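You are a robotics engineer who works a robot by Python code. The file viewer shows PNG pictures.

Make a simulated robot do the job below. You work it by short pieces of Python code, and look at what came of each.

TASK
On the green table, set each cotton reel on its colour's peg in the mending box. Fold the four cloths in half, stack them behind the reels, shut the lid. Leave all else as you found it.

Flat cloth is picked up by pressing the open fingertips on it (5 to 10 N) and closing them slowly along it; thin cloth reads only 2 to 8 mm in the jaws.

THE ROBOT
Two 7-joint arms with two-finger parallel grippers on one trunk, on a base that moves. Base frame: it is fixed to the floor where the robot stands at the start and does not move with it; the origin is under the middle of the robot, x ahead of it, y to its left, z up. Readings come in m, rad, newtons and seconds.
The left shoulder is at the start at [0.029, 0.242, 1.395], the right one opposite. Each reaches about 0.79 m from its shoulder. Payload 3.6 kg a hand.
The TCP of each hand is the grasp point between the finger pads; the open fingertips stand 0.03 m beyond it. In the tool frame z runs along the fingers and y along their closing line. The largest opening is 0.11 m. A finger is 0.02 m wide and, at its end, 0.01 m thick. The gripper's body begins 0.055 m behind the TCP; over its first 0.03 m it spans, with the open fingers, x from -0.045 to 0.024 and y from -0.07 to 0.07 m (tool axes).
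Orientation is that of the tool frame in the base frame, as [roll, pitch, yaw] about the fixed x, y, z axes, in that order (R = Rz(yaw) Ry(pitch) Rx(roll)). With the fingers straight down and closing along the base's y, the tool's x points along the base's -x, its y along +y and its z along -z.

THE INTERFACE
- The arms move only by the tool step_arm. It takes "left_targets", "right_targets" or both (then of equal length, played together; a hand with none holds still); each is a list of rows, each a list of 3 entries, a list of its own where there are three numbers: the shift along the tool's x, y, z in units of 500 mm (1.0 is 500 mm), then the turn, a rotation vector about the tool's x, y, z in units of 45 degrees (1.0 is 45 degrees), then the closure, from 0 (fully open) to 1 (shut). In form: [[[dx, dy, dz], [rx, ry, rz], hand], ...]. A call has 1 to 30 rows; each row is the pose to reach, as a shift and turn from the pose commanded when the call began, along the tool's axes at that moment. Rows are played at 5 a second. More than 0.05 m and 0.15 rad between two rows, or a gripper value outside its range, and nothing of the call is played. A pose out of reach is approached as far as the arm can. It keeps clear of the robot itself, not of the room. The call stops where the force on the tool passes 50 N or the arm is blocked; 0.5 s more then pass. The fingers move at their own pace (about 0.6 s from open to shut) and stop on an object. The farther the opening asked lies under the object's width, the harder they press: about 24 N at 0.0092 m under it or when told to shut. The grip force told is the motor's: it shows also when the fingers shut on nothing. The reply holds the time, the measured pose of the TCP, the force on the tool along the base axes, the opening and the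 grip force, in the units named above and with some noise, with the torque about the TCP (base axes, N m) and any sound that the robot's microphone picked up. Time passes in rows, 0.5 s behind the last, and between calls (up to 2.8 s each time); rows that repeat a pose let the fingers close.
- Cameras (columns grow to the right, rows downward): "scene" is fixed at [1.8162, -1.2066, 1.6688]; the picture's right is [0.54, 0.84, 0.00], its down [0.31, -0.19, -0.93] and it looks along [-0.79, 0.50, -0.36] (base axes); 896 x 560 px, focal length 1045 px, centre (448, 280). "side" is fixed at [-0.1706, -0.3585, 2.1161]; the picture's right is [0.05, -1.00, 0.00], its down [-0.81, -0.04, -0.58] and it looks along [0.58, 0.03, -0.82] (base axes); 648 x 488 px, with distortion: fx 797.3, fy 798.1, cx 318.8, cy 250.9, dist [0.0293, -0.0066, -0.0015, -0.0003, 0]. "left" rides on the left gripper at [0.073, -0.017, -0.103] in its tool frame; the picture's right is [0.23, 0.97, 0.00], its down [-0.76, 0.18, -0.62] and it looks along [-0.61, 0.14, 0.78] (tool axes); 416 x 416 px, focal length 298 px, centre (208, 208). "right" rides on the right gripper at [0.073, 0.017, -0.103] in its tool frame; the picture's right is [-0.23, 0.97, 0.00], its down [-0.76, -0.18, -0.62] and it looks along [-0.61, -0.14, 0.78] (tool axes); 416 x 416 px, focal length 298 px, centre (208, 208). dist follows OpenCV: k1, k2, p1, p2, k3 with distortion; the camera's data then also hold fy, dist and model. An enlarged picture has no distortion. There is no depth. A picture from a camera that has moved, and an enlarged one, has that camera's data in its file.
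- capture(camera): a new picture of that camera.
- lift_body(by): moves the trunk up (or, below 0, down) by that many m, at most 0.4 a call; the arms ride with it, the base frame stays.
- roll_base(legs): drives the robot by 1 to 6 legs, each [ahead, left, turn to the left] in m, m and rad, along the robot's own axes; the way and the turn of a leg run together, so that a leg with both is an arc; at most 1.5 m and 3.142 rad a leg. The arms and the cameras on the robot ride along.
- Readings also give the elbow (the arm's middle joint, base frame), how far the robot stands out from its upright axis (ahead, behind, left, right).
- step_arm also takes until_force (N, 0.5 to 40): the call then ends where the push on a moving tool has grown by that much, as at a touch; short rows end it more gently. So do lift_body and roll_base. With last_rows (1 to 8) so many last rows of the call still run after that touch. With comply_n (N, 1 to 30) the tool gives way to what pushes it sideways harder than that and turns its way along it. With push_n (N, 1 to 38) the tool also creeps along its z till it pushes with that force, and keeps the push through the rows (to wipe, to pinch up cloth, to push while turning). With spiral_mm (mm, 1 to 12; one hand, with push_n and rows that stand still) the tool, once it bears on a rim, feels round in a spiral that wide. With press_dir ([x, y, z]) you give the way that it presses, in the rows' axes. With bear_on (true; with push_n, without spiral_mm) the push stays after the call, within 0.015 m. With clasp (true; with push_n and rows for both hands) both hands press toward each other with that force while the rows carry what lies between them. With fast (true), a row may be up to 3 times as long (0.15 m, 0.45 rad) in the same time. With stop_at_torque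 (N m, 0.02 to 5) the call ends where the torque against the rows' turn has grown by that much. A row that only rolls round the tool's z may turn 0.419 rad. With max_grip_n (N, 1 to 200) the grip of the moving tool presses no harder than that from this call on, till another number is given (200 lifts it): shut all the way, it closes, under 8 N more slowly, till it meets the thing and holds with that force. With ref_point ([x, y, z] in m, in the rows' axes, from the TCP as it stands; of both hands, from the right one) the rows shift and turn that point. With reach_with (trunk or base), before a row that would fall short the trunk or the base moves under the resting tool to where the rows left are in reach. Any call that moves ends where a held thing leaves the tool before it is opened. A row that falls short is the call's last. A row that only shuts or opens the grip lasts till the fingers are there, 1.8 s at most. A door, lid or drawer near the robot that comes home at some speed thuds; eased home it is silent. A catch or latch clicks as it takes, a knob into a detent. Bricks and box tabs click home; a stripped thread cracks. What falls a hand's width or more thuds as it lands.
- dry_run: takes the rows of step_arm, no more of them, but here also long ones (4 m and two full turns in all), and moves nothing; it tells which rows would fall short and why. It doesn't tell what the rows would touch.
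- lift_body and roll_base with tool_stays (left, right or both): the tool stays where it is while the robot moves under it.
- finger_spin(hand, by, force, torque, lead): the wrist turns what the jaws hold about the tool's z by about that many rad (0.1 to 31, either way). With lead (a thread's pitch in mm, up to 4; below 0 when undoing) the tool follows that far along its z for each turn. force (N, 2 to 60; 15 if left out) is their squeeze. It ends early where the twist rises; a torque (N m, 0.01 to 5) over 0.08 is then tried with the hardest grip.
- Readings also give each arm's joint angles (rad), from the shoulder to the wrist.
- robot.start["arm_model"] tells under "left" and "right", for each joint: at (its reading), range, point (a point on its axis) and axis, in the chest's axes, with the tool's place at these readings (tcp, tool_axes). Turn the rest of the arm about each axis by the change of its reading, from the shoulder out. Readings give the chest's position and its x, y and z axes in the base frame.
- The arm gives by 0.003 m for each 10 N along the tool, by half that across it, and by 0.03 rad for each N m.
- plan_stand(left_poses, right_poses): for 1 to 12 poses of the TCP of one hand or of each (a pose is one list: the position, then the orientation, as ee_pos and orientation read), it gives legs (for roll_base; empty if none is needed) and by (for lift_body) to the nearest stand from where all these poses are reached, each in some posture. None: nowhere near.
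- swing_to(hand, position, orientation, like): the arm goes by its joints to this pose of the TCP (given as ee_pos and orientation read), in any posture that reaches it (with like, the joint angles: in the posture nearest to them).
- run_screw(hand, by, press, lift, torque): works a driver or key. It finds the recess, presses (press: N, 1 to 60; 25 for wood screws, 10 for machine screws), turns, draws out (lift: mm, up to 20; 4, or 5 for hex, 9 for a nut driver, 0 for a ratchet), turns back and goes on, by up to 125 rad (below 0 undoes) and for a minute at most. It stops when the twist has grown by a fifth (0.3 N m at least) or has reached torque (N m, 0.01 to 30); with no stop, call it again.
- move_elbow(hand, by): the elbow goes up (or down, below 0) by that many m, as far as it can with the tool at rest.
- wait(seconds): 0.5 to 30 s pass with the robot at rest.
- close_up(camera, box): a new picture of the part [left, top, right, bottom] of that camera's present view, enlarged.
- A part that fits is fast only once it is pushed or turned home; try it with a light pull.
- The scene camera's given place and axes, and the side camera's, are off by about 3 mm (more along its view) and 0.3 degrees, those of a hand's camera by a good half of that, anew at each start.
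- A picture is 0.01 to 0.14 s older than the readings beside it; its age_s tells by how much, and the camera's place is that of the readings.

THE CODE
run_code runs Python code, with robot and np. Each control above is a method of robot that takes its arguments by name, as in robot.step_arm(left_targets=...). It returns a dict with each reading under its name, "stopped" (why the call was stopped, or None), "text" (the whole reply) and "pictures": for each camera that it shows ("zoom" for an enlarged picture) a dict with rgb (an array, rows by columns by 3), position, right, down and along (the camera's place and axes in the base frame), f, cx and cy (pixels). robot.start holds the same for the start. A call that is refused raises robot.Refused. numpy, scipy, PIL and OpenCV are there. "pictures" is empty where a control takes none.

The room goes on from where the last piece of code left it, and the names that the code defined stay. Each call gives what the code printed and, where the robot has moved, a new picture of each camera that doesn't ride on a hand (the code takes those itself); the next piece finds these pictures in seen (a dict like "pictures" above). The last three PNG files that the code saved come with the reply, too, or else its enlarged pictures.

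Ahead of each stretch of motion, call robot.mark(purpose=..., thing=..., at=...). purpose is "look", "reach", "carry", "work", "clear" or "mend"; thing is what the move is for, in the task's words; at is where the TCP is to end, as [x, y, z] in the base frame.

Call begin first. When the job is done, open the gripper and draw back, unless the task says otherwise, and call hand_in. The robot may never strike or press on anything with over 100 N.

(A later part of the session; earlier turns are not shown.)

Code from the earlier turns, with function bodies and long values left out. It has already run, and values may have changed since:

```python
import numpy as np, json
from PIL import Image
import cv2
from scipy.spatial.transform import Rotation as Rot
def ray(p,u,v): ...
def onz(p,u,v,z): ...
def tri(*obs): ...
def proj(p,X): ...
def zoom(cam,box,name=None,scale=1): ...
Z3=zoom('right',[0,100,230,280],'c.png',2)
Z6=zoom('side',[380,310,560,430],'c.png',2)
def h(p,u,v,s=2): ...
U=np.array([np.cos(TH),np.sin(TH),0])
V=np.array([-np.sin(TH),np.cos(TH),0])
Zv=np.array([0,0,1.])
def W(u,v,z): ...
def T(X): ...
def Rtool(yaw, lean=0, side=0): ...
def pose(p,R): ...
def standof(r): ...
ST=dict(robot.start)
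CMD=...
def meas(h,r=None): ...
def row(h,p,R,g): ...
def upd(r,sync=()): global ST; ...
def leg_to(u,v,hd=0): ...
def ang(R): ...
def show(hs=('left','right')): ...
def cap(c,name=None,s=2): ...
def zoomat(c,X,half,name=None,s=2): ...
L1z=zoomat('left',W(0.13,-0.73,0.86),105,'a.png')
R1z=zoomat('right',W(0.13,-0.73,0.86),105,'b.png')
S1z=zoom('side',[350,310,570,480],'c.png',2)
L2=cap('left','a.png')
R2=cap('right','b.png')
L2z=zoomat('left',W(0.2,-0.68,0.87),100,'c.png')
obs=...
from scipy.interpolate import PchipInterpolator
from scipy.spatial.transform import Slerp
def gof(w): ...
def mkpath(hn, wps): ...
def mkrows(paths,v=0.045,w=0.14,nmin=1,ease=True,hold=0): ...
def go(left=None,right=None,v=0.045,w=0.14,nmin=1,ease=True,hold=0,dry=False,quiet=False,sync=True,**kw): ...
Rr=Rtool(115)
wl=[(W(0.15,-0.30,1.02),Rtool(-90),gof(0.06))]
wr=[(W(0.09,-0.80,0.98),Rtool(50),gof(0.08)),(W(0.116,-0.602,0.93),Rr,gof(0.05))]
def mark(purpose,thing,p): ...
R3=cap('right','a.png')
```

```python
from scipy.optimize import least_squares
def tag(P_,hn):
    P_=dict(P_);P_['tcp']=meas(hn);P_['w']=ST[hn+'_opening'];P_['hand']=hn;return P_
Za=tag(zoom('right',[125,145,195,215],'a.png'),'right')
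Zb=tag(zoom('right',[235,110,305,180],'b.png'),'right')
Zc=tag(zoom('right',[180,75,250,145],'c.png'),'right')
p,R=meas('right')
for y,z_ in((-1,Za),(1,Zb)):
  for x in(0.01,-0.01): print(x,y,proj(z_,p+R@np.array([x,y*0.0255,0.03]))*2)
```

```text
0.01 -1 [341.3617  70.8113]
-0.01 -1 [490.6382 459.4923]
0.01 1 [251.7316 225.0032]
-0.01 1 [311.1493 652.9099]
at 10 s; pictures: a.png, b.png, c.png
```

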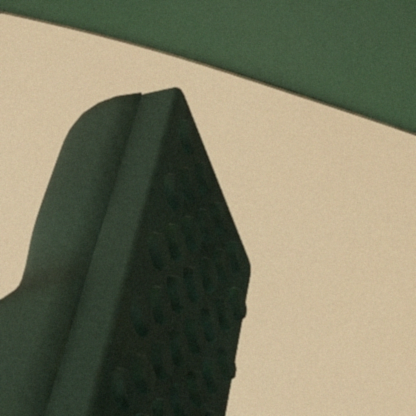

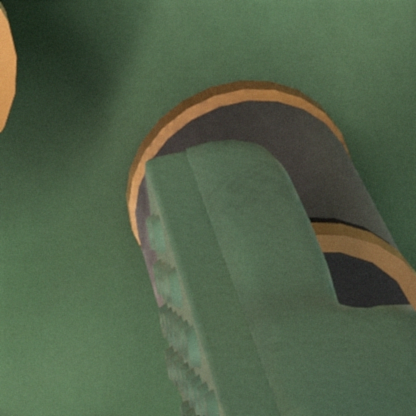

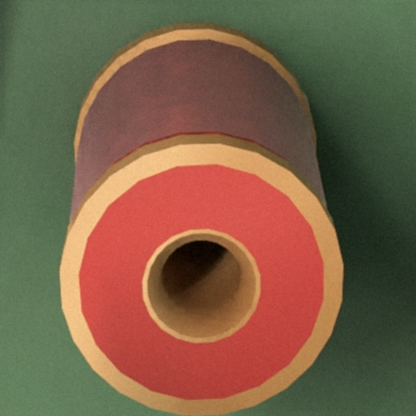

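```python
OFF={'right':np.zeros(3),'left':np.zeros(3)}   # camera-axes offsets (right,down,along)
def fix(P_,hn):
    Q=dict(P_);o=OFF[hn];Q['position']=P_['position']+o[0]*P_['right']+o[1]*P_['down']+o[2]*P_['along'];return Q
tcpR2=(W(-0.0114,-0.8964,0.9615),Rot.from_euler('xyz',[-3.135,-0.117,2.724]).as_matrix())
tcpL2=(W(0.0694,-0.5753,1.0425),Rot.from_euler('xyz',[-3.138,0.01,2.726]).as_matrix())
fo={'right':[(R2,tcpR2,0.1099,sx,sy,np.array(uv)/2,1.0) for (sx,sy),uv in {(1,-1):(204,345),(-1,-1):(233,400),(1,1):(645,248),(-1,1):(644,313)}.items()]
 +[(Za,Za['tcp'],0.051,1,-1,np.array([178,87]),4.),(Za,Za['tcp'],0.051,-1,-1,np.array([251,265]),4.),(Zb,Zb['tcp'],0.051,1,1,np.array([146,161]),4.)],
 'left':[(L2,tcpL2,0.1099,sx,sy,np.array(uv)/2,1.0) for (sx,sy),uv in {(1,-1):(187,241),(-1,-1):(187,305),(1,1):(638,338),(-1,1):(608,394)}.items()]}
def res(x):
    OFF['right']=x[:3];OFF['left']=x[3:6];hw,zt_,db=x[6:]
    r=[]
    for hn,L in fo.items():
        for P_,(p,R),w,sx,sy,uv,sg in L:
            r+=list((proj(fix(P_,hn),p+R@np.array([sx*hw,sy*(w/2+db),zt_]))-uv)/sg)
    return r+list(x[:6]/np.array([.0017,.0017,.003]*2))+[(hw-0.01)/0.002,(zt_-0.03)/0.001,db/0.001]
so=least_squares(res,np.r_[np.zeros(6),0.01,0.03,0],x_scale=0.001);print(so.x,np.round(res(so.x),1))
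def rectify(P_,c,half,res_=0.0001,z=None):
    n=int(round(2*half/res_));a=(np.arange(n)-(n-1)/2)*res_
    X=c[None,None,:]-a[:,None,None]*U-a[None,:,None]*V
    d=X-P_['position'];zz=d@P_['along']
    mx=P_['cx']+P_['f']*(d@P_['right'])/zz;my=P_['cy']+P_.get('fy',P_['f'])*(d@P_['down'])/zz
    return cv2.remap(P_['rgb'],(mx-0.5).astype(np.float32),(my-0.5).astype(np.float32),cv2.INTER_CUBIC)
Zc_=fix(Zc,'right');R3_=fix(R3,'right')
for z in(0.84,0.845,0.85): print(z,'top',T(onz(Zc_,201.5,286,z)),'dia',np.linalg.norm(onz(Zc_,60,285,z)-onz(Zc_,343,285,z)),'peg',T(onz(R3_,88/2,116/2,z+0.007)))
print(T(tri((Zc_,201.5,286),(fix(Z3,'right'),317,199),(fix(L2z,'left'),363,76.5))[0]))
print('pegtip',tri((R3_,27/2,148/2),(fix(L2z,'left'),581/2,547/2),(fix(L1z,'left'),641/2,530/2)), T(tri((R3_,27/2,148/2),(fix(L2z,'left'),581/2,547/2),(fix(L1z,'left'),641/2,530/2))[0]))
```

```text
[-0.0013 -0.0025 -0.0021 -0.0012 -0.0005  0.0024  0.0091  0.0293  0.0009] [-1.5 -0.7 -1.4 -0.9 -0.6  1.1 -0.3  2.2  1.3 -0.3 -0.3 -1.9  1.2  0.5
 -0.1 -0.6  0.1  2.  -0.1 -0.8 -0.2 -0.8 -0.8 -1.5 -0.7 -0.7 -0.3  0.8
 -0.5 -0.7  0.9]
0.84 top [ 0.1128 -0.599   0.84  ] dia 0.032130242796935445 peg [ 0.2164 -0.6201  0.847 ]
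0.845 top [ 0.1133 -0.6011  0.845 ] dia 0.03129640575978517 peg [ 0.2142 -0.6217  0.852 ]
0.85 top [ 0.1139 -0.6031  0.85  ] dia 0.030462568722634843 peg [ 0.212  -0.6232  0.857 ]
[ 0.1146 -0.6018  0.8475]
pegtip (array([ 0.5479, -0.4909,  0.8825]), [0.0034370603017652725, 0.0012089196416189083, 0.002694297429773255]) [ 0.2196 -0.6199  0.8825]
at 10 s; pictures: none, as the robot has not moved
```

```python
def grip_at(hn,p,R,wopen,wshut,v=0.035,**kw):
    f=mkpath(hn,[(p,R,gof(wopen))]);rows=mkrows({hn:f},v=v)[hn+'_targets']
    rows+= [row(hn,p,R,gof(wopen)),row(hn,p,R,gof(wshut))]
    r=robot.step_arm(**{hn+'_targets':rows},**kw);upd(r,(hn,));CMD[hn]['g']=gof(wshut);show((hn,));return r
pr=W(0.1135,-0.6015,0.846)
mark('reach','red cotton reel',pr)
grip_at('right',pr,Rr,0.05,0.022)
G1=tag(zoom('right',[140,120,290,270],'a.png',2),'right')
assert not ST['stopped'] and 0.026<ST['right_opening']<0.034
pk=W(0.215,-0.6215,0.94)
mark('carry','red cotton reel',W(0.215,-0.6215,0.89))
go(right=[(W(0.118,-0.602,0.90),Rr,None),(W(0.16,-0.611,0.945),Rr,None),(pk,Rr,None)],v=0.035)
H1=tag(cap('right','b.png'),'right')
H1z=tag(zoom('right',[130,60,310,240],'c.png',2),'right')
```

```text
t 11.6 stopped None base [-0.2801 -0.5757] 0.04 chest [-0.2298 -0.5736  1.196 ]
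right [ 0.1137 -0.6011  0.8453] (array([ 0.003, -0.002, -1.   ]), 115.3) open 0.0302 gf 20.0 F [-0.938  -0.8486  2.1   ] elb [ 0.0092 -0.8642  0.9762] q [0.894, 0.243, -1.154, 1.799, 1.679, -2.349, 0.131]
7 rows ["right joints allow a turn about the tool's z of: [3.84, -3.142]"]
t 13.8 stopped None base [-0.2801 -0.5757] 0.04 chest [-0.2294 -0.5737  1.1953]
right [ 0.2153 -0.6215  0.94  ] (array([-0.001,  0.003, -1.   ]), 114.8) open 0.0302 gf 19.7 F [ 0.1429  0.172  -0.3   ] elb [ 0.0675 -0.8603  1.0559] q [1.21, 0.223, -1.077, 1.541, 1.96, -2.405, 0.016]
at 14 s; pictures: scene, side, a.png, b.png, c.png
```

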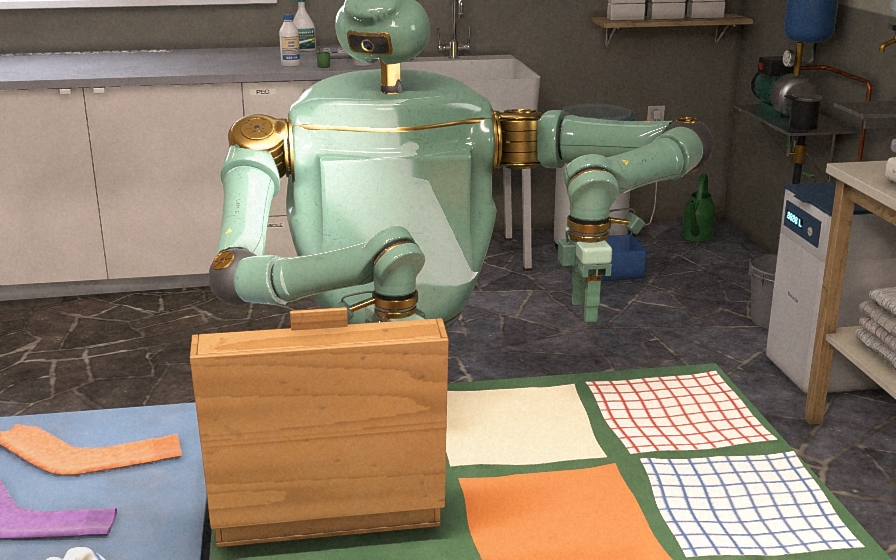

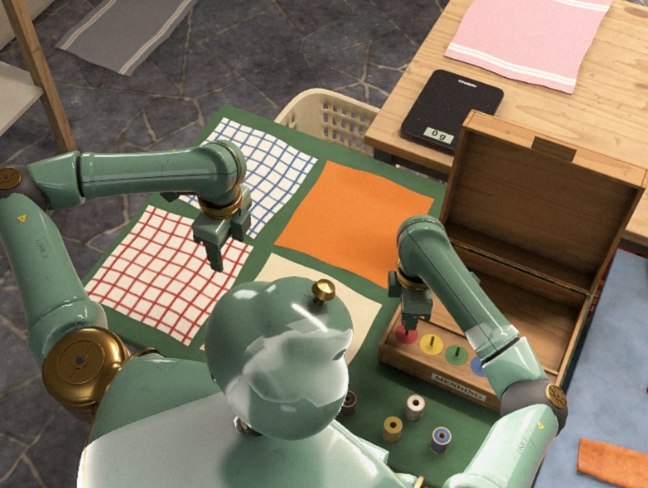

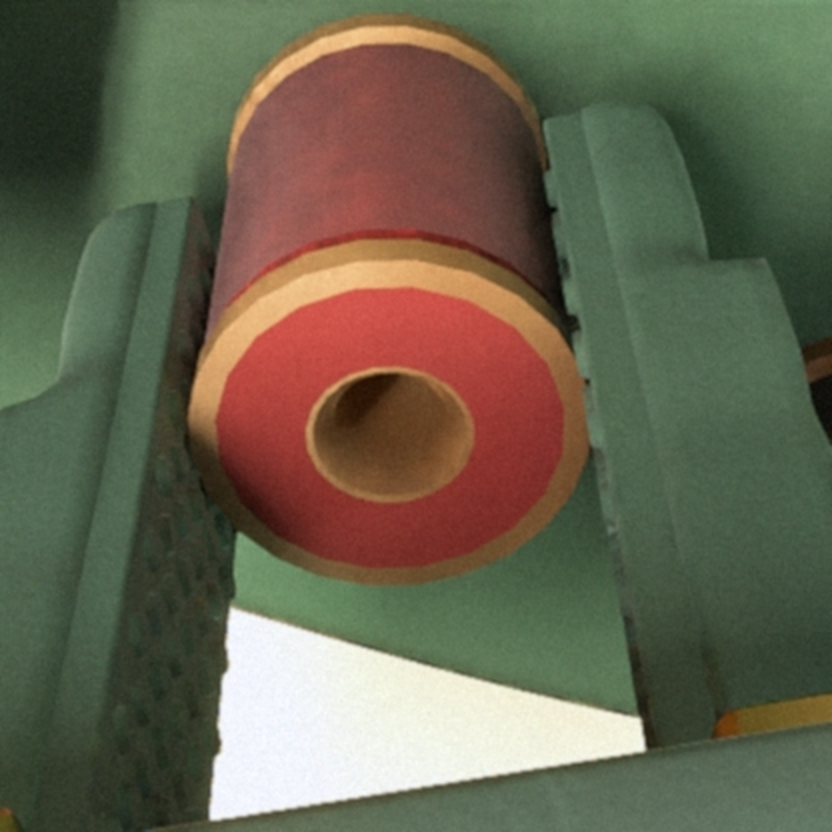

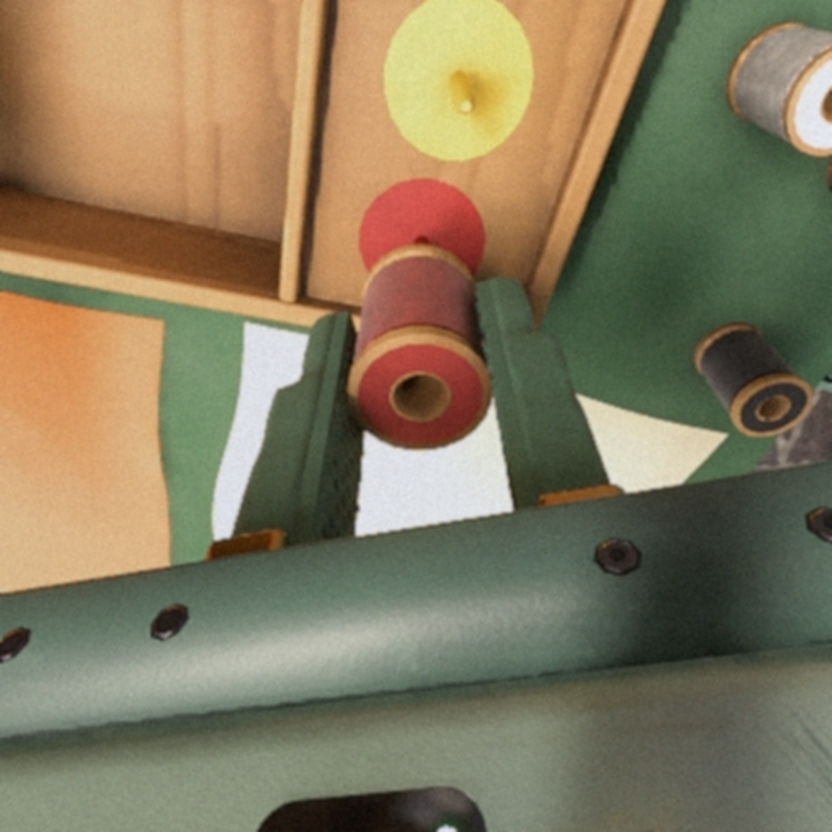

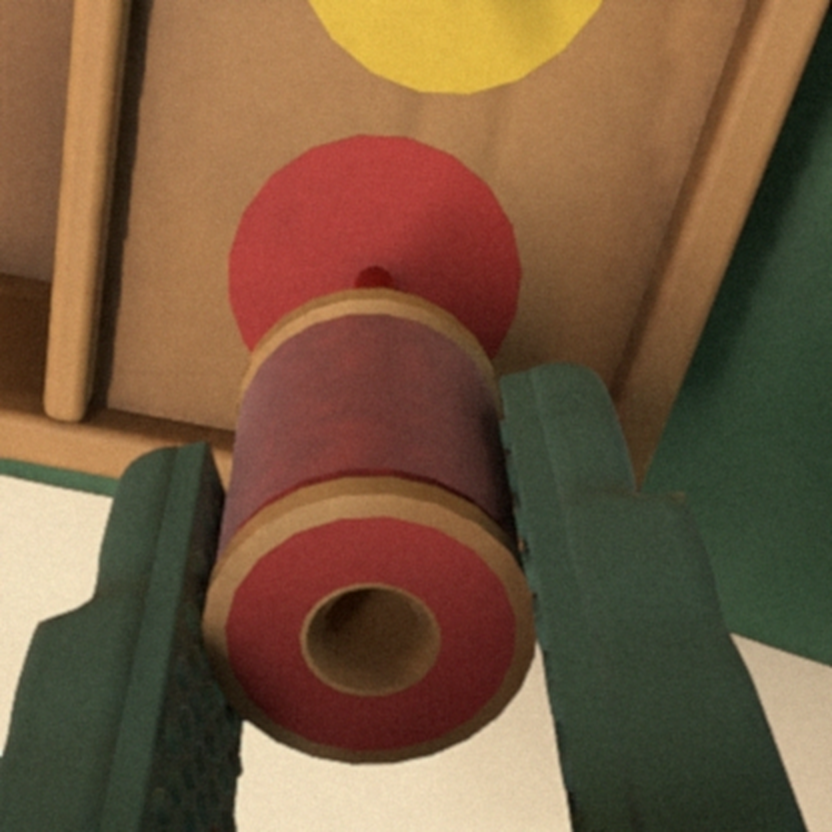

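```python
from scipy.ndimage import map_coordinates,gaussian_filter
def projN(P_,X):
    d=X-P_['position'];zz=d@P_['along']
    return P_['cx']+P_['f']*(d@P_['right'])/zz,P_['cy']+P_.get('fy',P_['f'])*(d@P_['down'])/zz
def fitcirc(P_,c,r0,dr=0.005,arc=None,rtol=0.0015,rfix=None):
    im=gaussian_filter(P_['rgb'].astype(float),(0.8,0.8,0));H,Wd=im.shape[:2]
    th=np.linspace(0,2*np.pi,120,endpoint=False) if arc is None else np.radians(np.linspace(arc[0],arc[1],80))
    rr=np.arange(r0-dr,r0+dr,0.0001);D=np.cos(th)[:,None]*U+np.sin(th)[:,None]*V
    X=c+D[:,None,:]*rr[None,:,None];mx,my=projN(P_,X)
    ok=(mx.min(1)>1)&(mx.max(1)<Wd-1)&(my.min(1)>1)&(my.max(1)<H-1)
    S=np.stack([map_coordinates(im[...,k],[my-.5,mx-.5],order=1,mode='nearest') for k in range(3)],-1)
    g=np.linalg.norm(gaussian_filter(S,(0,2,0),order=(0,1,0)),axis=2)
    pts=[];ws=[]
    for i in np.where(ok)[0]:
        for j in range(2,len(rr)-2):
            if g[i,j]>g[i,j-1] and g[i,j]>=g[i,j+1] and g[i,j]>0.3*g[i].max() and g[i,j]>0.8: pts.append([rr[j]*np.cos(th[i]),rr[j]*np.sin(th[i])]);ws.append(1)
    pts=np.array(pts);best=(0,None);rng=np.random.default_rng(0)
    for it in range(2500):
        a=pts[rng.choice(len(pts),3,replace=False)]
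        try: s=np.linalg.solve(np.c_[2*a,np.ones(3)],(a**2).sum(1))
        except: continue
        r=np.sqrt(max(s[2]+s[0]**2+s[1]**2,0))
        if abs(r-r0)>rtol: continue
        inl=np.abs(np.linalg.norm(pts-s[:2],axis=1)-r)<0.0003
        if inl.sum()>best[0]: best=(inl.sum(),inl,s[:2],r)
    a=pts[best[1]]
    if rfix: q=np.r_[least_squares(lambda q:np.linalg.norm(a-q[:2],axis=1)-rfix,best[2],x_scale=1e-3).x,rfix]
    else: q=least_squares(lambda q:np.linalg.norm(a-q[:2],axis=1)-q[2],np.r_[best[2],best[3]],x_scale=1e-3).x
    return c+q[0]*U+q[1]*V,q[2],int(best[0])
H1_=fix(H1,'right');H1z_=fix(H1z,'right');G1_=fix(G1,'right')
for z in(0.848,0.852,0.856):
    for nm,P_ in(('R3',R3_),('H1',H1_),('H1z',H1z_)):
        c,r,n=fitcirc(P_,W(0.214,-0.622,z),0.0205,rtol=0.002);print(z,nm,T(c),round(r,5),n)
    c,r,n=fitcirc(H1_,W(0.214,-0.669,z),0.0205,rtol=0.002);print('  yellow',T(c),round(r,5),n)
print('reel top')
for z in(0.842,0.846,0.85):
    for nm,P_ in(('Zc',Zc_),('G1',G1_)):
        c,r,n=fitcirc(P_,W(0.1135,-0.6015,z),0.013,dr=0.0018,rtol=0.001);print(z,nm,T(c),round(r,5),n)
```

```text
0.848 R3 [ 0.2167 -0.62    0.848 ] 0.0215 102
0.848 H1 [ 0.214  -0.6183  0.848 ] 0.02147 90
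0.848 H1z [ 0.214  -0.6184  0.848 ] 0.02152 90
  yellow [ 0.2138 -0.6679  0.848 ] 0.02155 91
0.852 R3 [ 0.2149 -0.6212  0.852 ] 0.02105 95
0.852 H1 [ 0.2144 -0.62    0.852 ] 0.02104 86
0.852 H1z [ 0.2144 -0.62    0.852 ] 0.02106 87
  yellow [ 0.2142 -0.6685  0.852 ] 0.02112 91
0.856 R3 [ 0.2131 -0.6224  0.856 ] 0.02058 92
0.856 H1 [ 0.2147 -0.6216  0.856 ] 0.02057 84
0.856 H1z [ 0.2148 -0.6217  0.856 ] 0.0206 84
  yellow [ 0.2145 -0.6692  0.856 ] 0.02068 91
reel top
0.842 Zc [ 0.113  -0.5998  0.842 ] 0.01367 89
0.842 G1 [ 0.1135 -0.5991  0.842 ] 0.01389 78
0.846 Zc [ 0.1134 -0.6013  0.846 ] 0.01346 120
0.846 G1 [ 0.1142 -0.6018  0.846 ] 0.0135 121
0.85 Zc [ 0.1138 -0.6029  0.85  ] 0.01315 105
0.85 G1 [ 0.1148 -0.6025  0.85  ] 0.01282 63
at 14 s; pictures: none, as the robot has not moved
```

```python
p,R=meas('right');print(T(p))
ct,r,n=fitcirc(H1z_,p+Zv*0.0007,0.0135,dr=0.0018,rtol=0.001);print('top',T(ct),r,n)
ct2,r,n=fitcirc(H1z_,p+Zv*0.0007,0.0157,dr=0.0012,rtol=0.001);print('top rim',T(ct2),r,n)
for hh in(0.036,0.038,0.040):
    pts=np.array([T(onz(H1z_,u/2,v/2,p[2]+0.0007-hh))[:2] for u,v in((372,289),(320,298),(270,333),(243,380),(430,299),(478,337))])
    q=least_squares(lambda q:np.linalg.norm(pts-q,axis=1)-0.0157,T(p)[:2],x_scale=1e-3);print(hh,q.x,np.round(q.fun,4))
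Image.fromarray(rectify(H1z_,W(0.2145,-0.6205,0.8525),0.04)).save('a.png')
```

```text
[ 0.2153 -0.6215  0.94  ]
top [ 0.2155 -0.6212  0.9407] 0.0144481374847678 88
top rim [ 0.2159 -0.6223  0.9407] 0.015596182005691803 122
0.036 [ 0.216  -0.6255] [ 0.0001  0.0002 -0.0001 -0.0003  0.0001 -0.0004]
0.038 [ 0.2159 -0.6247] [ 0.0001  0.0002 -0.0001 -0.0003  0.0001 -0.0004]
0.04 [ 0.2158 -0.6239] [ 0.      0.0001 -0.0001 -0.0002  0.0001 -0.0003]
at 14 s; pictures: a.png
```

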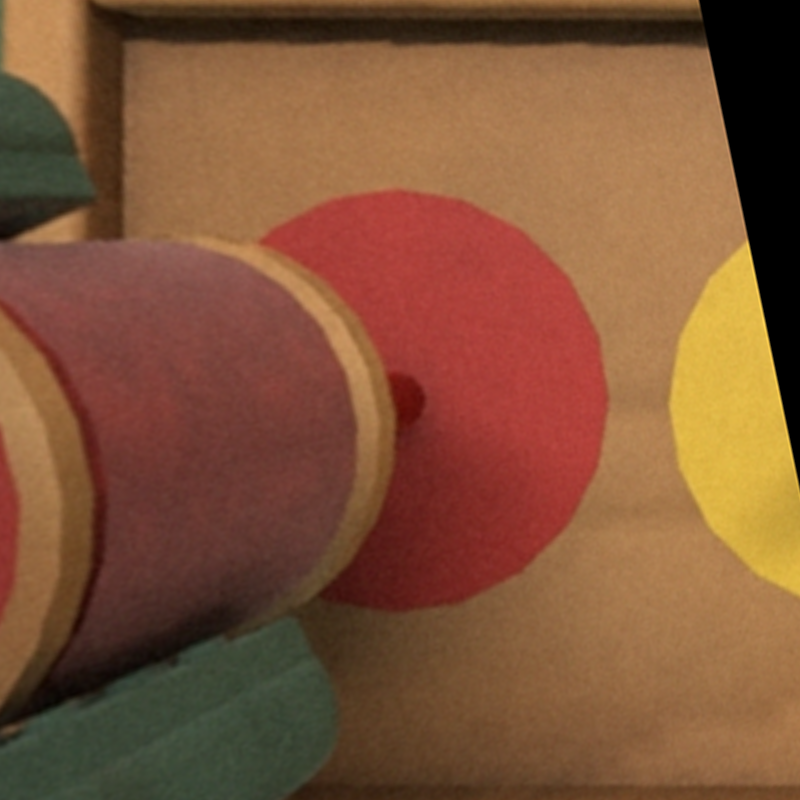

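```python
for hh in(0.038,0.041,0.044):
    pts=np.array([T(onz(Zc_,u,v,0.846-hh))[:2] for u,v in((198,23),(150,31),(110,58),(84,100),(250,35),(290,70))])
    q=least_squares(lambda q:np.linalg.norm(pts-q,axis=1)-0.0156,[0.1134,-0.6013],x_scale=1e-3);print(hh,q.x,np.round(q.fun,4))
go(right=[(W(0.2139,-0.6197,0.93),Rr,None),(W(0.2139,-0.6197,0.8935),Rr,None)],v=0.012,until_force=4)
I1=tag(zoom('right',[130,90,310,270],'a.png',2),'right')
```

```text
0.038 [ 0.1139 -0.603 ] [ 0.      0.0002  0.     -0.0003  0.0001 -0.0002]
0.041 [ 0.1137 -0.6022] [-0.      0.0001  0.0001 -0.0002  0.0001 -0.0002]
0.044 [ 0.1135 -0.6015] [-0.      0.0001  0.0001 -0.0001  0.0001 -0.0001]
5 rows ["right joints allow a turn about the tool's z of: [3.142, -2.967]", "stopped in row 5 (right hand): the force on the tool changed by as much as was asked; the commanded pose now lies on the row's line, as far along as the tool got"]
t 16.4 stopped stopped in row 5 (right hand): the force on the tool changed by as much as was asked; the commanded pose now lies on the row's line, as far along as the tool got base [-0.2801 -0.5757] 0.04 chest [-0.2297 -0.5737  1.1953]
right [ 0.213  -0.6202  0.8985] (array([-0.001,  0.002, -1.   ]), 115.3) open 0.0302 gf 19.8 F [ 0.5672 -0.2971 -0.5   ] elb [ 0.053  -0.8548  1.029 ] q [1.11, 0.206, -1.061, 1.508, 1.798, -2.327, -0.098]
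at 16 s; pictures: scene, side, a.png
```

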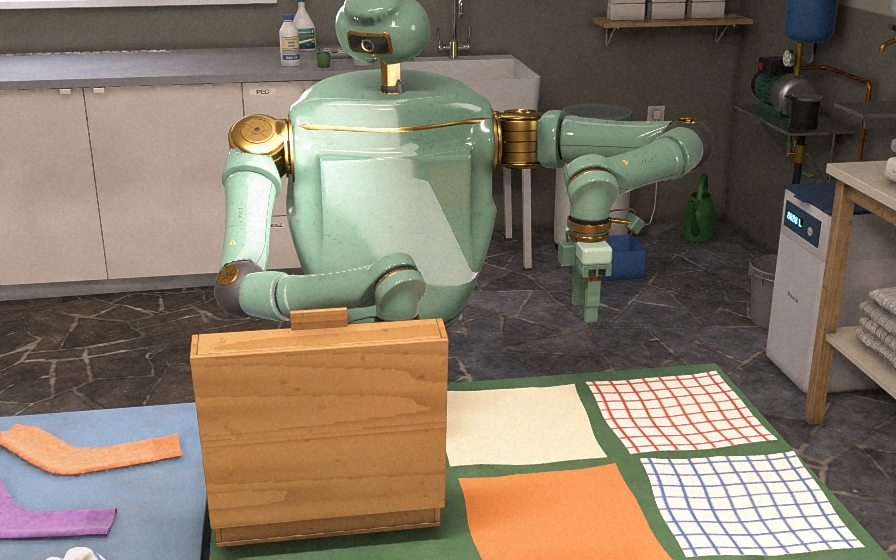

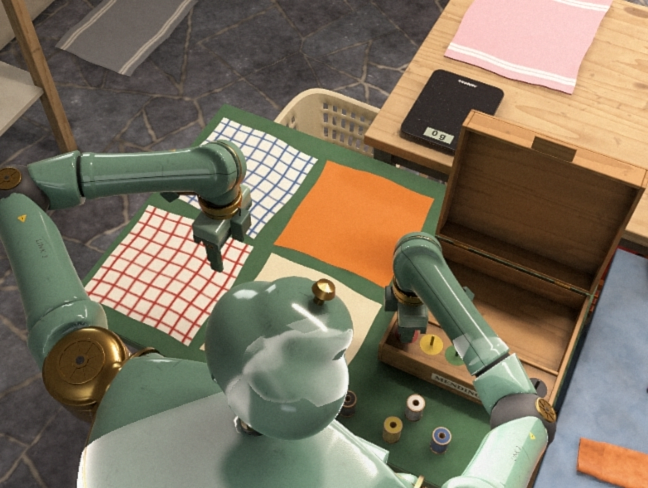

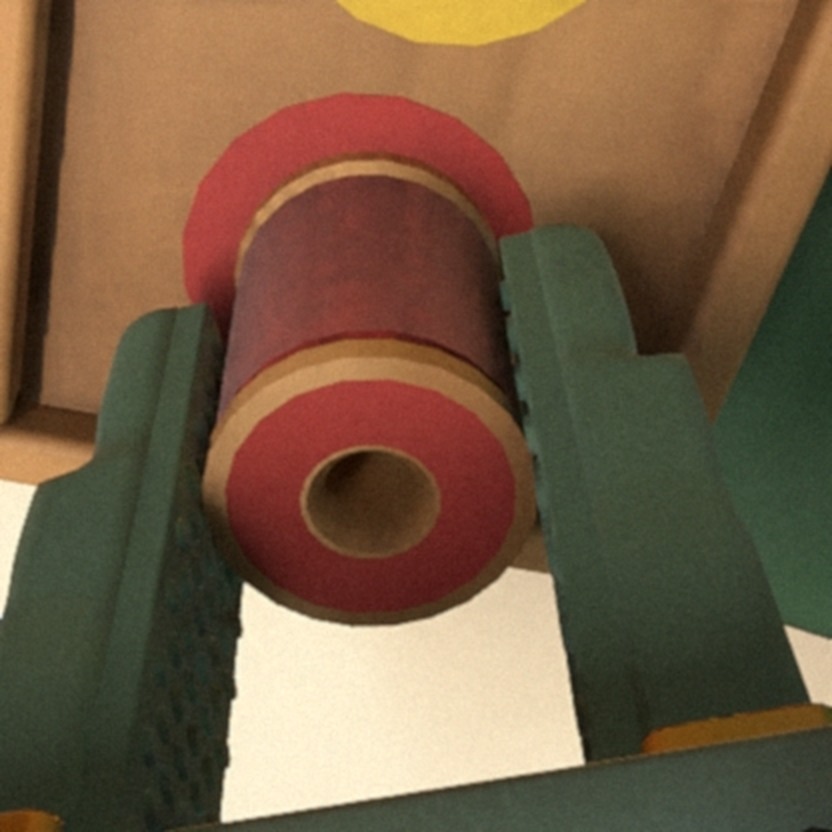

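```python
zr=0.846
est=dict(
yellow=[(R3,722/2,64/2),(R1z,353,67),(Z3,252,126.5)],
black=[(H1,772/2,408/2),(Z3,349,151)],
white=[(R1z,317.5,150.5),(Z3,230,174.5)],
blue=[(R1z,232.5,122.5),(Z3,160.5,131)],
green=[(R2,589/2,408/2),(R1z,102.5,168),(Z3,51,125)],
red=[(Z3,317,199)])
for k,L in est.items(): print(k,[T(onz(fix(P_,'right'),u,v,zr))[:2] for P_,u,v in L])
for k,(u,v) in dict(red=(344,137),yellow=(485,198),green=(629,259),blue=(777,322),white=(926,385)).items(): print('peg',k,T(onz(S1z,u/2,v/2,0.853))[:2])
print('peg black',T(onz(Z6,1116/2,621/2,0.853))[:2],'red',T(onz(Z6,192/2,228/2,0.853))[:2])
for k,(u,v) in dict(red=(153,381),white=(395,533),yellow=(265,658),blue=(544,721),green=(870,830)).items(): print('reel',k,T(onz(S1z,u/2,v/2,zr))[:2])
```

```text
yellow [array([ 0.0459, -0.6683]), array([ 0.0427, -0.6683]), array([ 0.0461, -0.6696])]
black [array([ 0.0548, -0.577 ]), array([ 0.0546, -0.5798])]
white [array([ 0.0968, -0.6868]), array([ 0.101 , -0.6884])]
blue [array([ 0.0616, -0.7485]), array([ 0.066 , -0.7513])]
green [array([ 0.0741, -0.8427]), array([ 0.0734, -0.8447]), array([ 0.0781, -0.8483])]
red [array([ 0.1137, -0.6029])]
peg red [ 0.2166 -0.6102]
peg yellow [ 0.2163 -0.658 ]
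peg green [ 0.2164 -0.7058]
peg blue [ 0.2164 -0.7541]
peg white [ 0.2166 -0.8019]
peg black [ 0.2164 -0.85  ] red [ 0.2161 -0.6099]
reel red [ 0.1157 -0.5904]
reel white [ 0.1025 -0.6758]
reel yellow [ 0.0485 -0.657 ]
reel blue [ 0.0671 -0.7376]
reel green [ 0.0784 -0.8336]
at 16 s; pictures: none, as the robot has not moved
```

```python
REEL=dict(yellow=(0.046,-0.668),green=(0.0760,-0.8447),blue=(0.0648,-0.7487),white=(0.1002,-0.6867),black=(0.0547,-0.577))
PEG={k:(0.2143,-0.6205-0.048*i) for i,k in enumerate(['red','yellow','green','blue','white','black'])}
def fetch(name):
    hn='right';p0=CMD[hn]['p'].copy();t0=T(p0);u,v=REEL[name];pr=W(u,v,0.846)
    mark('reach',name+' cotton reel',pr)
    g=gof(0.047)
    d=np.array([u,v])-t0[:2]
    f=mkpath(hn,[(W(t0[0],t0[1],0.925),Rr,g),(W(*(t0[:2]+0.2*d),0.945),Rr,g),(W(*(t0[:2]+0.75*d),0.93),Rr,gof(0.05)),(W(u,v,0.89),Rr,gof(0.05)),(pr,Rr,gof(0.05))])
    CMD[hn]['g']=g
    f=mkpath(hn,[(W(t0[0],t0[1],0.925),Rr,g),(W(*(t0[:2]+0.2*d),0.945),Rr,g),(W(*(t0[:2]+0.75*d),0.93),Rr,gof(0.05)),(W(u,v,0.89),Rr,gof(0.05)),(pr,Rr,gof(0.05))])
    rows=[row(hn,p0,CMD[hn]['R'],g)]+mkrows({hn:f},v=0.032)[hn+'_targets']+[row(hn,pr,Rr,gof(0.05)),row(hn,pr,Rr,gof(0.022))]
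    r=robot.step_arm(right_targets=rows);upd(r,(hn,));CMD[hn]['g']=gof(0.022);show((hn,))
    zg=meas(hn)[0][2]
    assert not ST['stopped'] and 0.027<ST['right_opening']<0.034
    pu,pv=PEG[name];pk=W(pu-0.0005,pv+0.0008,0.945)
    mark('carry',name+' cotton reel',W(pu,pv,0.898))
    d=np.array([pu,pv])-np.array([u,v])
    go(right=[(W(u+0.02*d[0],v+0.02*d[1],0.90),Rr,None),(W(u+0.45*d[0],v+0.45*d[1],0.953),Rr,None),(pk,Rr,None)],v=0.04)
    return zg
def measure(name,zg):
    p,R=meas('right');dz=0.846-zg
    Hz=fix(zoom('right',[130,60,310,240],'a.png',2),'right')
    c,r,n=fitcirc(Hz,W(*PEG[name],0.853),0.021,dr=0.004,rtol=0.0008);print('disc',T(c),r,n)
    ct,r,n=fitcirc(Hz,p+Zv*dz,0.0156,dr=0.004,rtol=0.0004);print('top rim',T(ct),r,n,'rel',T(ct)-T(p))
    cb,r,n=fitcirc(Hz,ct-Zv*0.044,0.0156,dr=0.003,arc=(-125,-5),rtol=0.0008,rfix=0.0156);print('bottom',T(cb),r,n)
    im=cv2.resize(Hz['rgb'],None,fx=2,fy=2,interpolation=cv2.INTER_CUBIC).copy()
    th=np.linspace(0,2*np.pi,60)
    for cc,rr in((c,0.021),(ct,0.0156),(cb,0.0156)):
        x,y=projN(Hz,cc+rr*(np.cos(th)[:,None]*U+np.sin(th)[:,None]*V))
        for a,b in zip(x,y): cv2.circle(im,(int(a*2),int(b*2)),1,(0,255,255),-1)
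    Image.fromarray(im).save('a.png')
    return c,ct,cb
zg=fetch('yellow')
c,ct,cb=measure('yellow',zg)
```

```text
t 20.1 stopped None base [-0.2801 -0.5757] 0.04 chest [-0.2295 -0.5738  1.1951]
right [ 0.0462 -0.6677  0.8452] (array([ 0.003, -0.002, -1.   ]), 114.8) open 0.0302 gf 21.6 F [-0.0402  0.0916  0.    ] elb [-0.015  -0.9458  0.986 ] q [0.869, 0.518, -1.264, 2.159, 1.7, -2.278, 0.26]
8 rows ["right joints allow a turn about the tool's z of: [3.316, -3.142]"]
t 22.2 stopped None base [-0.2801 -0.5757] 0.04 chest [-0.2298 -0.5737  1.1958]
right [ 0.214  -0.6681  0.9451] (array([-0.002,  0.007, -1.   ]), 115.3) open 0.0302 gf 22.1 F [ 0.0514  0.1318 -0.3   ] elb [ 0.0577 -0.9005  1.058 ] q [1.197, 0.354, -1.049, 1.635, 2.011, -2.412, -0.019]
disc [ 0.2148 -0.6686  0.853 ] 0.021009122635872877 93
top rim [ 0.2145 -0.6675  0.9459] 0.015746936456211412 109 rel [0.0005 0.0006 0.0008]
bottom [ 0.2144 -0.6678  0.9019] 0.0156 74
at 22 s; pictures: scene, side, a.png
```

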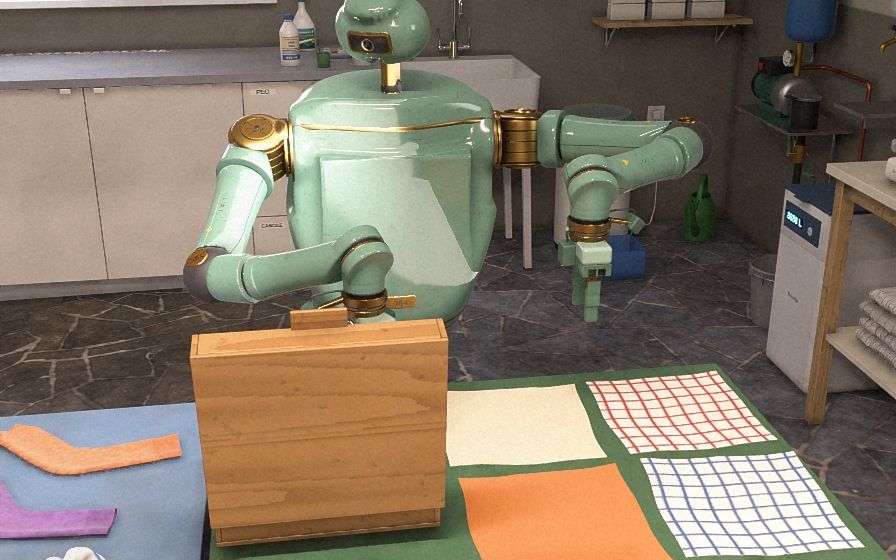

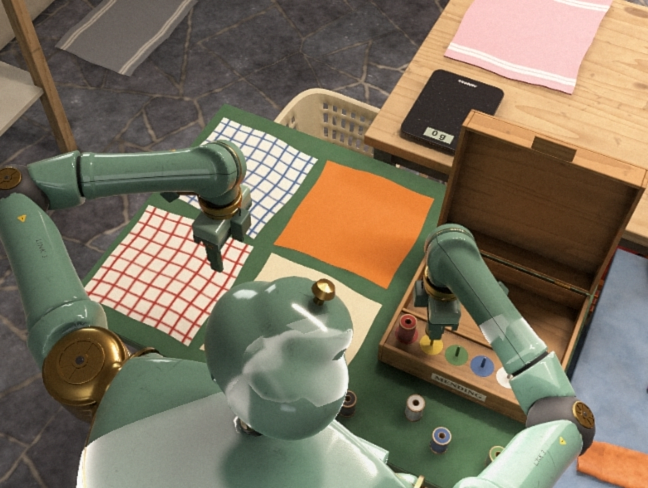

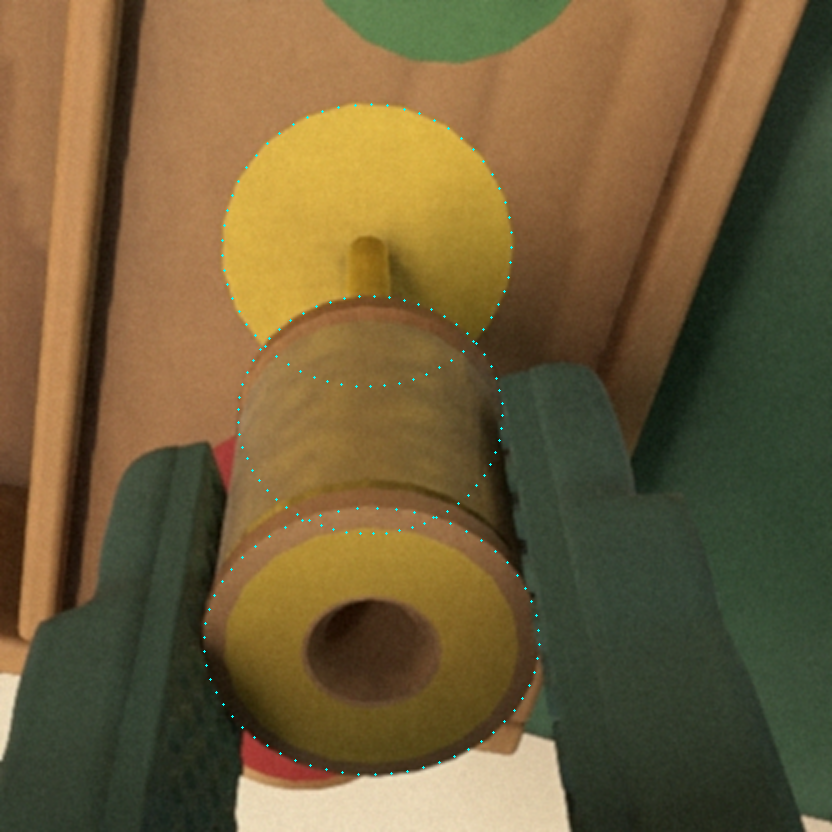

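```python
def insert(c,cb,zg):
    p,R=meas('right');d=c-cb;d[2]=0
    assert np.linalg.norm(d)<0.005
    a=p+d;a[2]=0.935;b=a.copy();b[2]=zg+0.0505
    go(right=[(a,Rr,None),(b,Rr,None)],v=0.012,until_force=4)
    zoom('right',[130,90,310,270],'b.png',1.5)
    assert meas('right')[0][2]<0.902
insert(c,cb,zg)
zg=fetch('green')
c,ct,cb=measure('green',zg)
```

```text
6 rows ["right joints allow a turn about the tool's z of: [3.316, -2.967]", "stopped in row 6 (right hand): the force on the tool changed by as much as was asked; the commanded pose now lies on the row's line, as far along as the tool got"]
t 25.0 stopped stopped in row 6 (right hand): the force on the tool changed by as much as was asked; the commanded pose now lies on the row's line, as far along as the tool got base [-0.2801 -0.5757] 0.04 chest [-0.2294 -0.5737  1.195 ]
right [ 0.2148 -0.6687  0.8974] (array([ 0.004, -0.004, -1.   ]), 114.7) open 0.0302 gf 21.5 F [ 0.2635 -0.1027 -0.3   ] elb [ 0.0417 -0.8913  1.0231] q [1.07, 0.323, -1.007, 1.595, 1.82, -2.36, -0.122]
t 28.9 stopped None base [-0.2801 -0.5757] 0.04 chest [-0.2296 -0.5738  1.1954]
right [ 0.076  -0.8453  0.8463] (array([-0.   , -0.003, -1.   ]), 115.3) open 0.0302 gf 19.4 F [ 0.9223 -0.3596  1.2   ] elb [-0.1159 -1.0622  1.0241] q [0.548, 0.97, -0.773, 2.19, 1.662, -2.063, -0.386]
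8 rows ["right joints allow a turn about the tool's z of: [3.316, -3.142]"]
t 31.0 stopped None base [-0.2802 -0.5758] 0.04 chest [-0.2295 -0.5738  1.1944]
right [ 0.2143 -0.7161  0.9461] (array([-0.001,  0.004, -1.   ]), 114.8) open 0.0302 gf 19.4 F [ 0.0514  0.1318 -0.5   ] elb [ 0.0441 -0.9362  1.0561] q [1.166, 0.473, -0.998, 1.702, 2.047, -2.436, -0.058]
disc [ 0.2136 -0.7163  0.853 ] 0.021032759861599262 93
top rim [ 0.2136 -0.713   0.9458] 0.01584533982381039 95 rel [-0.0007  0.0032 -0.0003]
bottom [ 0.2132 -0.7109  0.9018] 0.0156 80
at 31 s; pictures: scene, side, b.png, a.png
```

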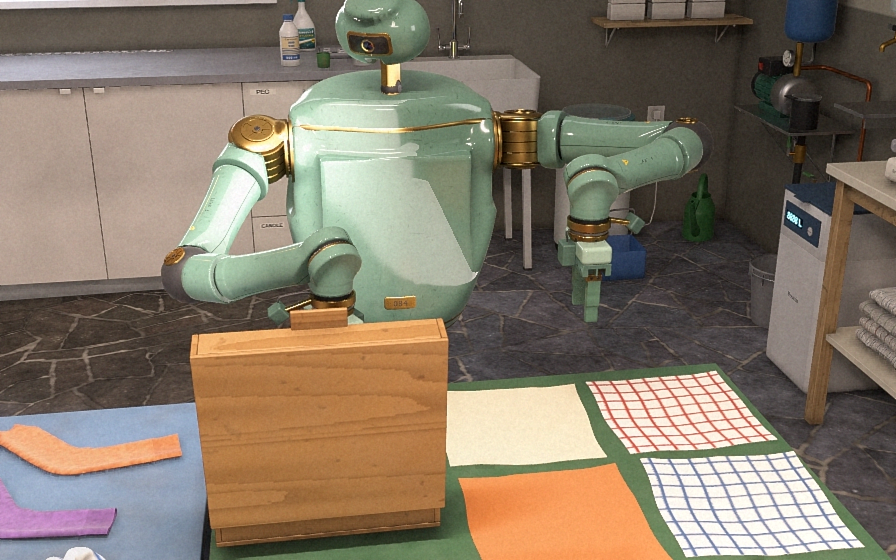

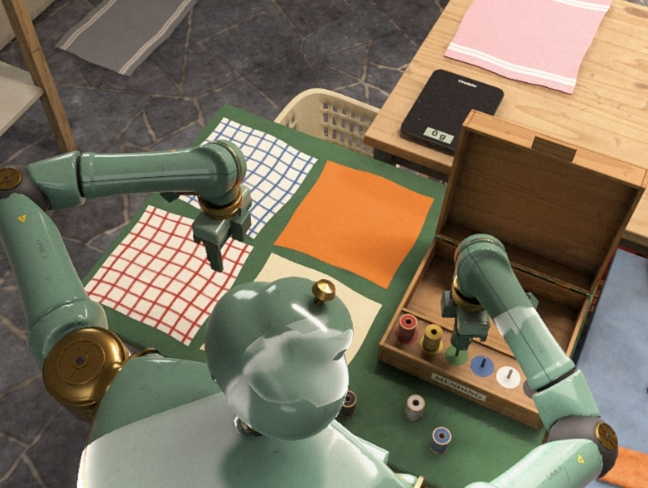

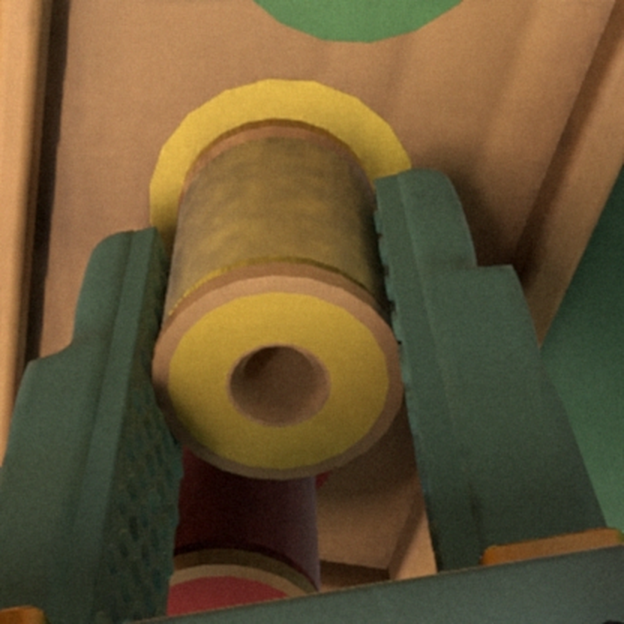

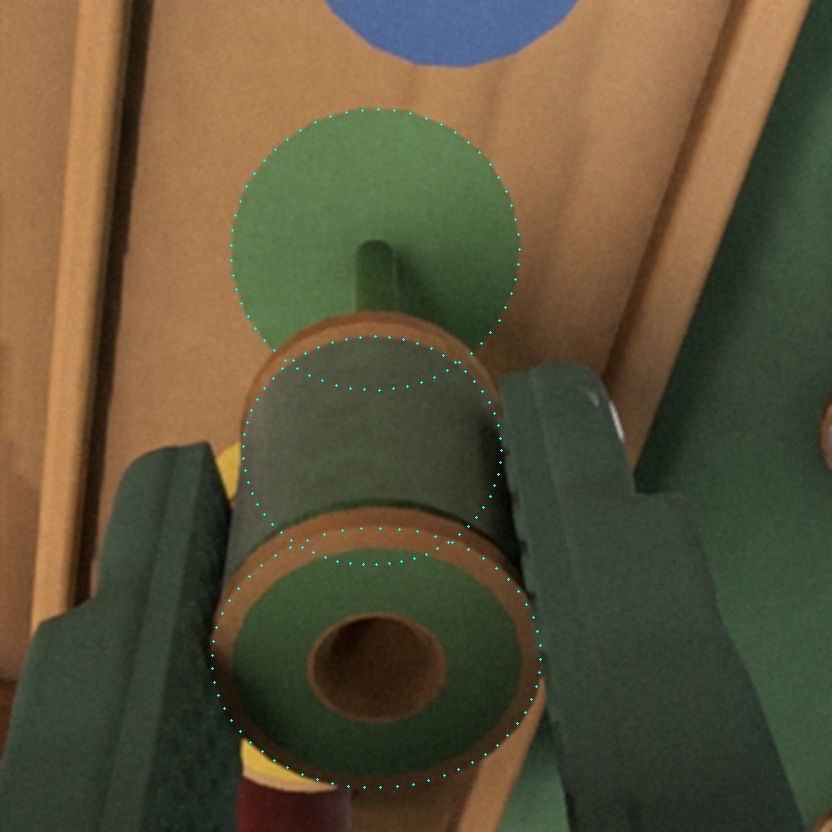

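```python
def measure(name,zg):
    p,R=meas('right');dz=0.846-zg
    Hz=fix(zoom('right',[130,60,310,240]),'right')
    c,r,n=fitcirc(Hz,W(*PEG[name],0.853),0.021,dr=0.004,rtol=0.0008);print('disc',T(c),r,n)
    ct,r,n=fitcirc(Hz,p+Zv*dz,0.0156,dr=0.004,rtol=0.0004);print('top rim',T(ct),r,n,'rel',T(ct)-T(p))
    cb=ct-Zv*0.044-0.0005*V
    im=cv2.resize(Hz['rgb'],None,fx=2,fy=2,interpolation=cv2.INTER_CUBIC).copy()
    th=np.linspace(0,2*np.pi,60)
    for cc,rr in((c,0.021),(ct,0.0156),(cb,0.0156)):
        x,y=projN(Hz,cc+rr*(np.cos(th)[:,None]*U+np.sin(th)[:,None]*V))
        for a,b in zip(x,y): cv2.circle(im,(int(a*2),int(b*2)),1,(0,255,255),-1)
    Image.fromarray(im).save('a.png')
    return c,ct,cb
cb=ct-Zv*0.044-0.0005*V
insert(c,cb,zg)
REEL['blue']=(0.0652,-0.7480)
zg=fetch('blue')
c,ct,cb=measure('blue',zg)
```

```text
6 rows ["right joints allow a turn about the tool's z of: [3.316, -2.967]", "stopped in row 6 (right hand): the force on the tool changed by as much as was asked; the commanded pose now lies on the row's line, as far along as the tool got"]
t 33.8 stopped stopped in row 6 (right hand): the force on the tool changed by as much as was asked; the commanded pose now lies on the row's line, as far along as the tool got base [-0.2801 -0.5757] 0.04 chest [-0.23   -0.5737  1.1953]
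right [ 0.215  -0.7188  0.8977] (array([-0.004, -0.005, -1.   ]), 115.2) open 0.0302 gf 19.5 F [ 0.1429  0.172  -0.2   ] elb [ 0.0263 -0.9266  1.021 ] q [1.025, 0.435, -0.935, 1.653, 1.857, -2.389, -0.188]
t 37.5 stopped None base [-0.2802 -0.5758] 0.04 chest [-0.2303 -0.5738  1.1958]
right [ 0.0643 -0.748   0.8454] (array([ 0.001,  0.006, -1.   ]), 114.7) open 0.0302 gf 21.6 F [-0.6298 -0.058   1.6   ] elb [-0.0658 -1.0042  0.99  ] q [0.7, 0.726, -1.007, 2.204, 1.679, -2.241, -0.019]
7 rows ["right joints allow a turn about the tool's z of: [3.316, -2.967]"]
t 39.4 stopped None base [-0.2802 -0.5758] 0.04 chest [-0.2299 -0.574   1.1949]
right [ 0.2141 -0.7626  0.9454] (array([ 0.001, -0.005, -1.   ]), 115.2) open 0.0302 gf 22.0 F [ 0.3953 -0.1541 -0.1   ] elb [ 0.0257 -0.9664  1.0539] q [1.119, 0.578, -0.93, 1.744, 2.059, -2.459, -0.134]
disc [ 0.2138 -0.7642  0.853 ] 0.021028419085942295 91
top rim [ 0.2141 -0.762   0.946 ] 0.015627468371969797 97 rel [0.     0.0005 0.0006]
at 39 s; pictures: scene, side, b.png, a.png
```

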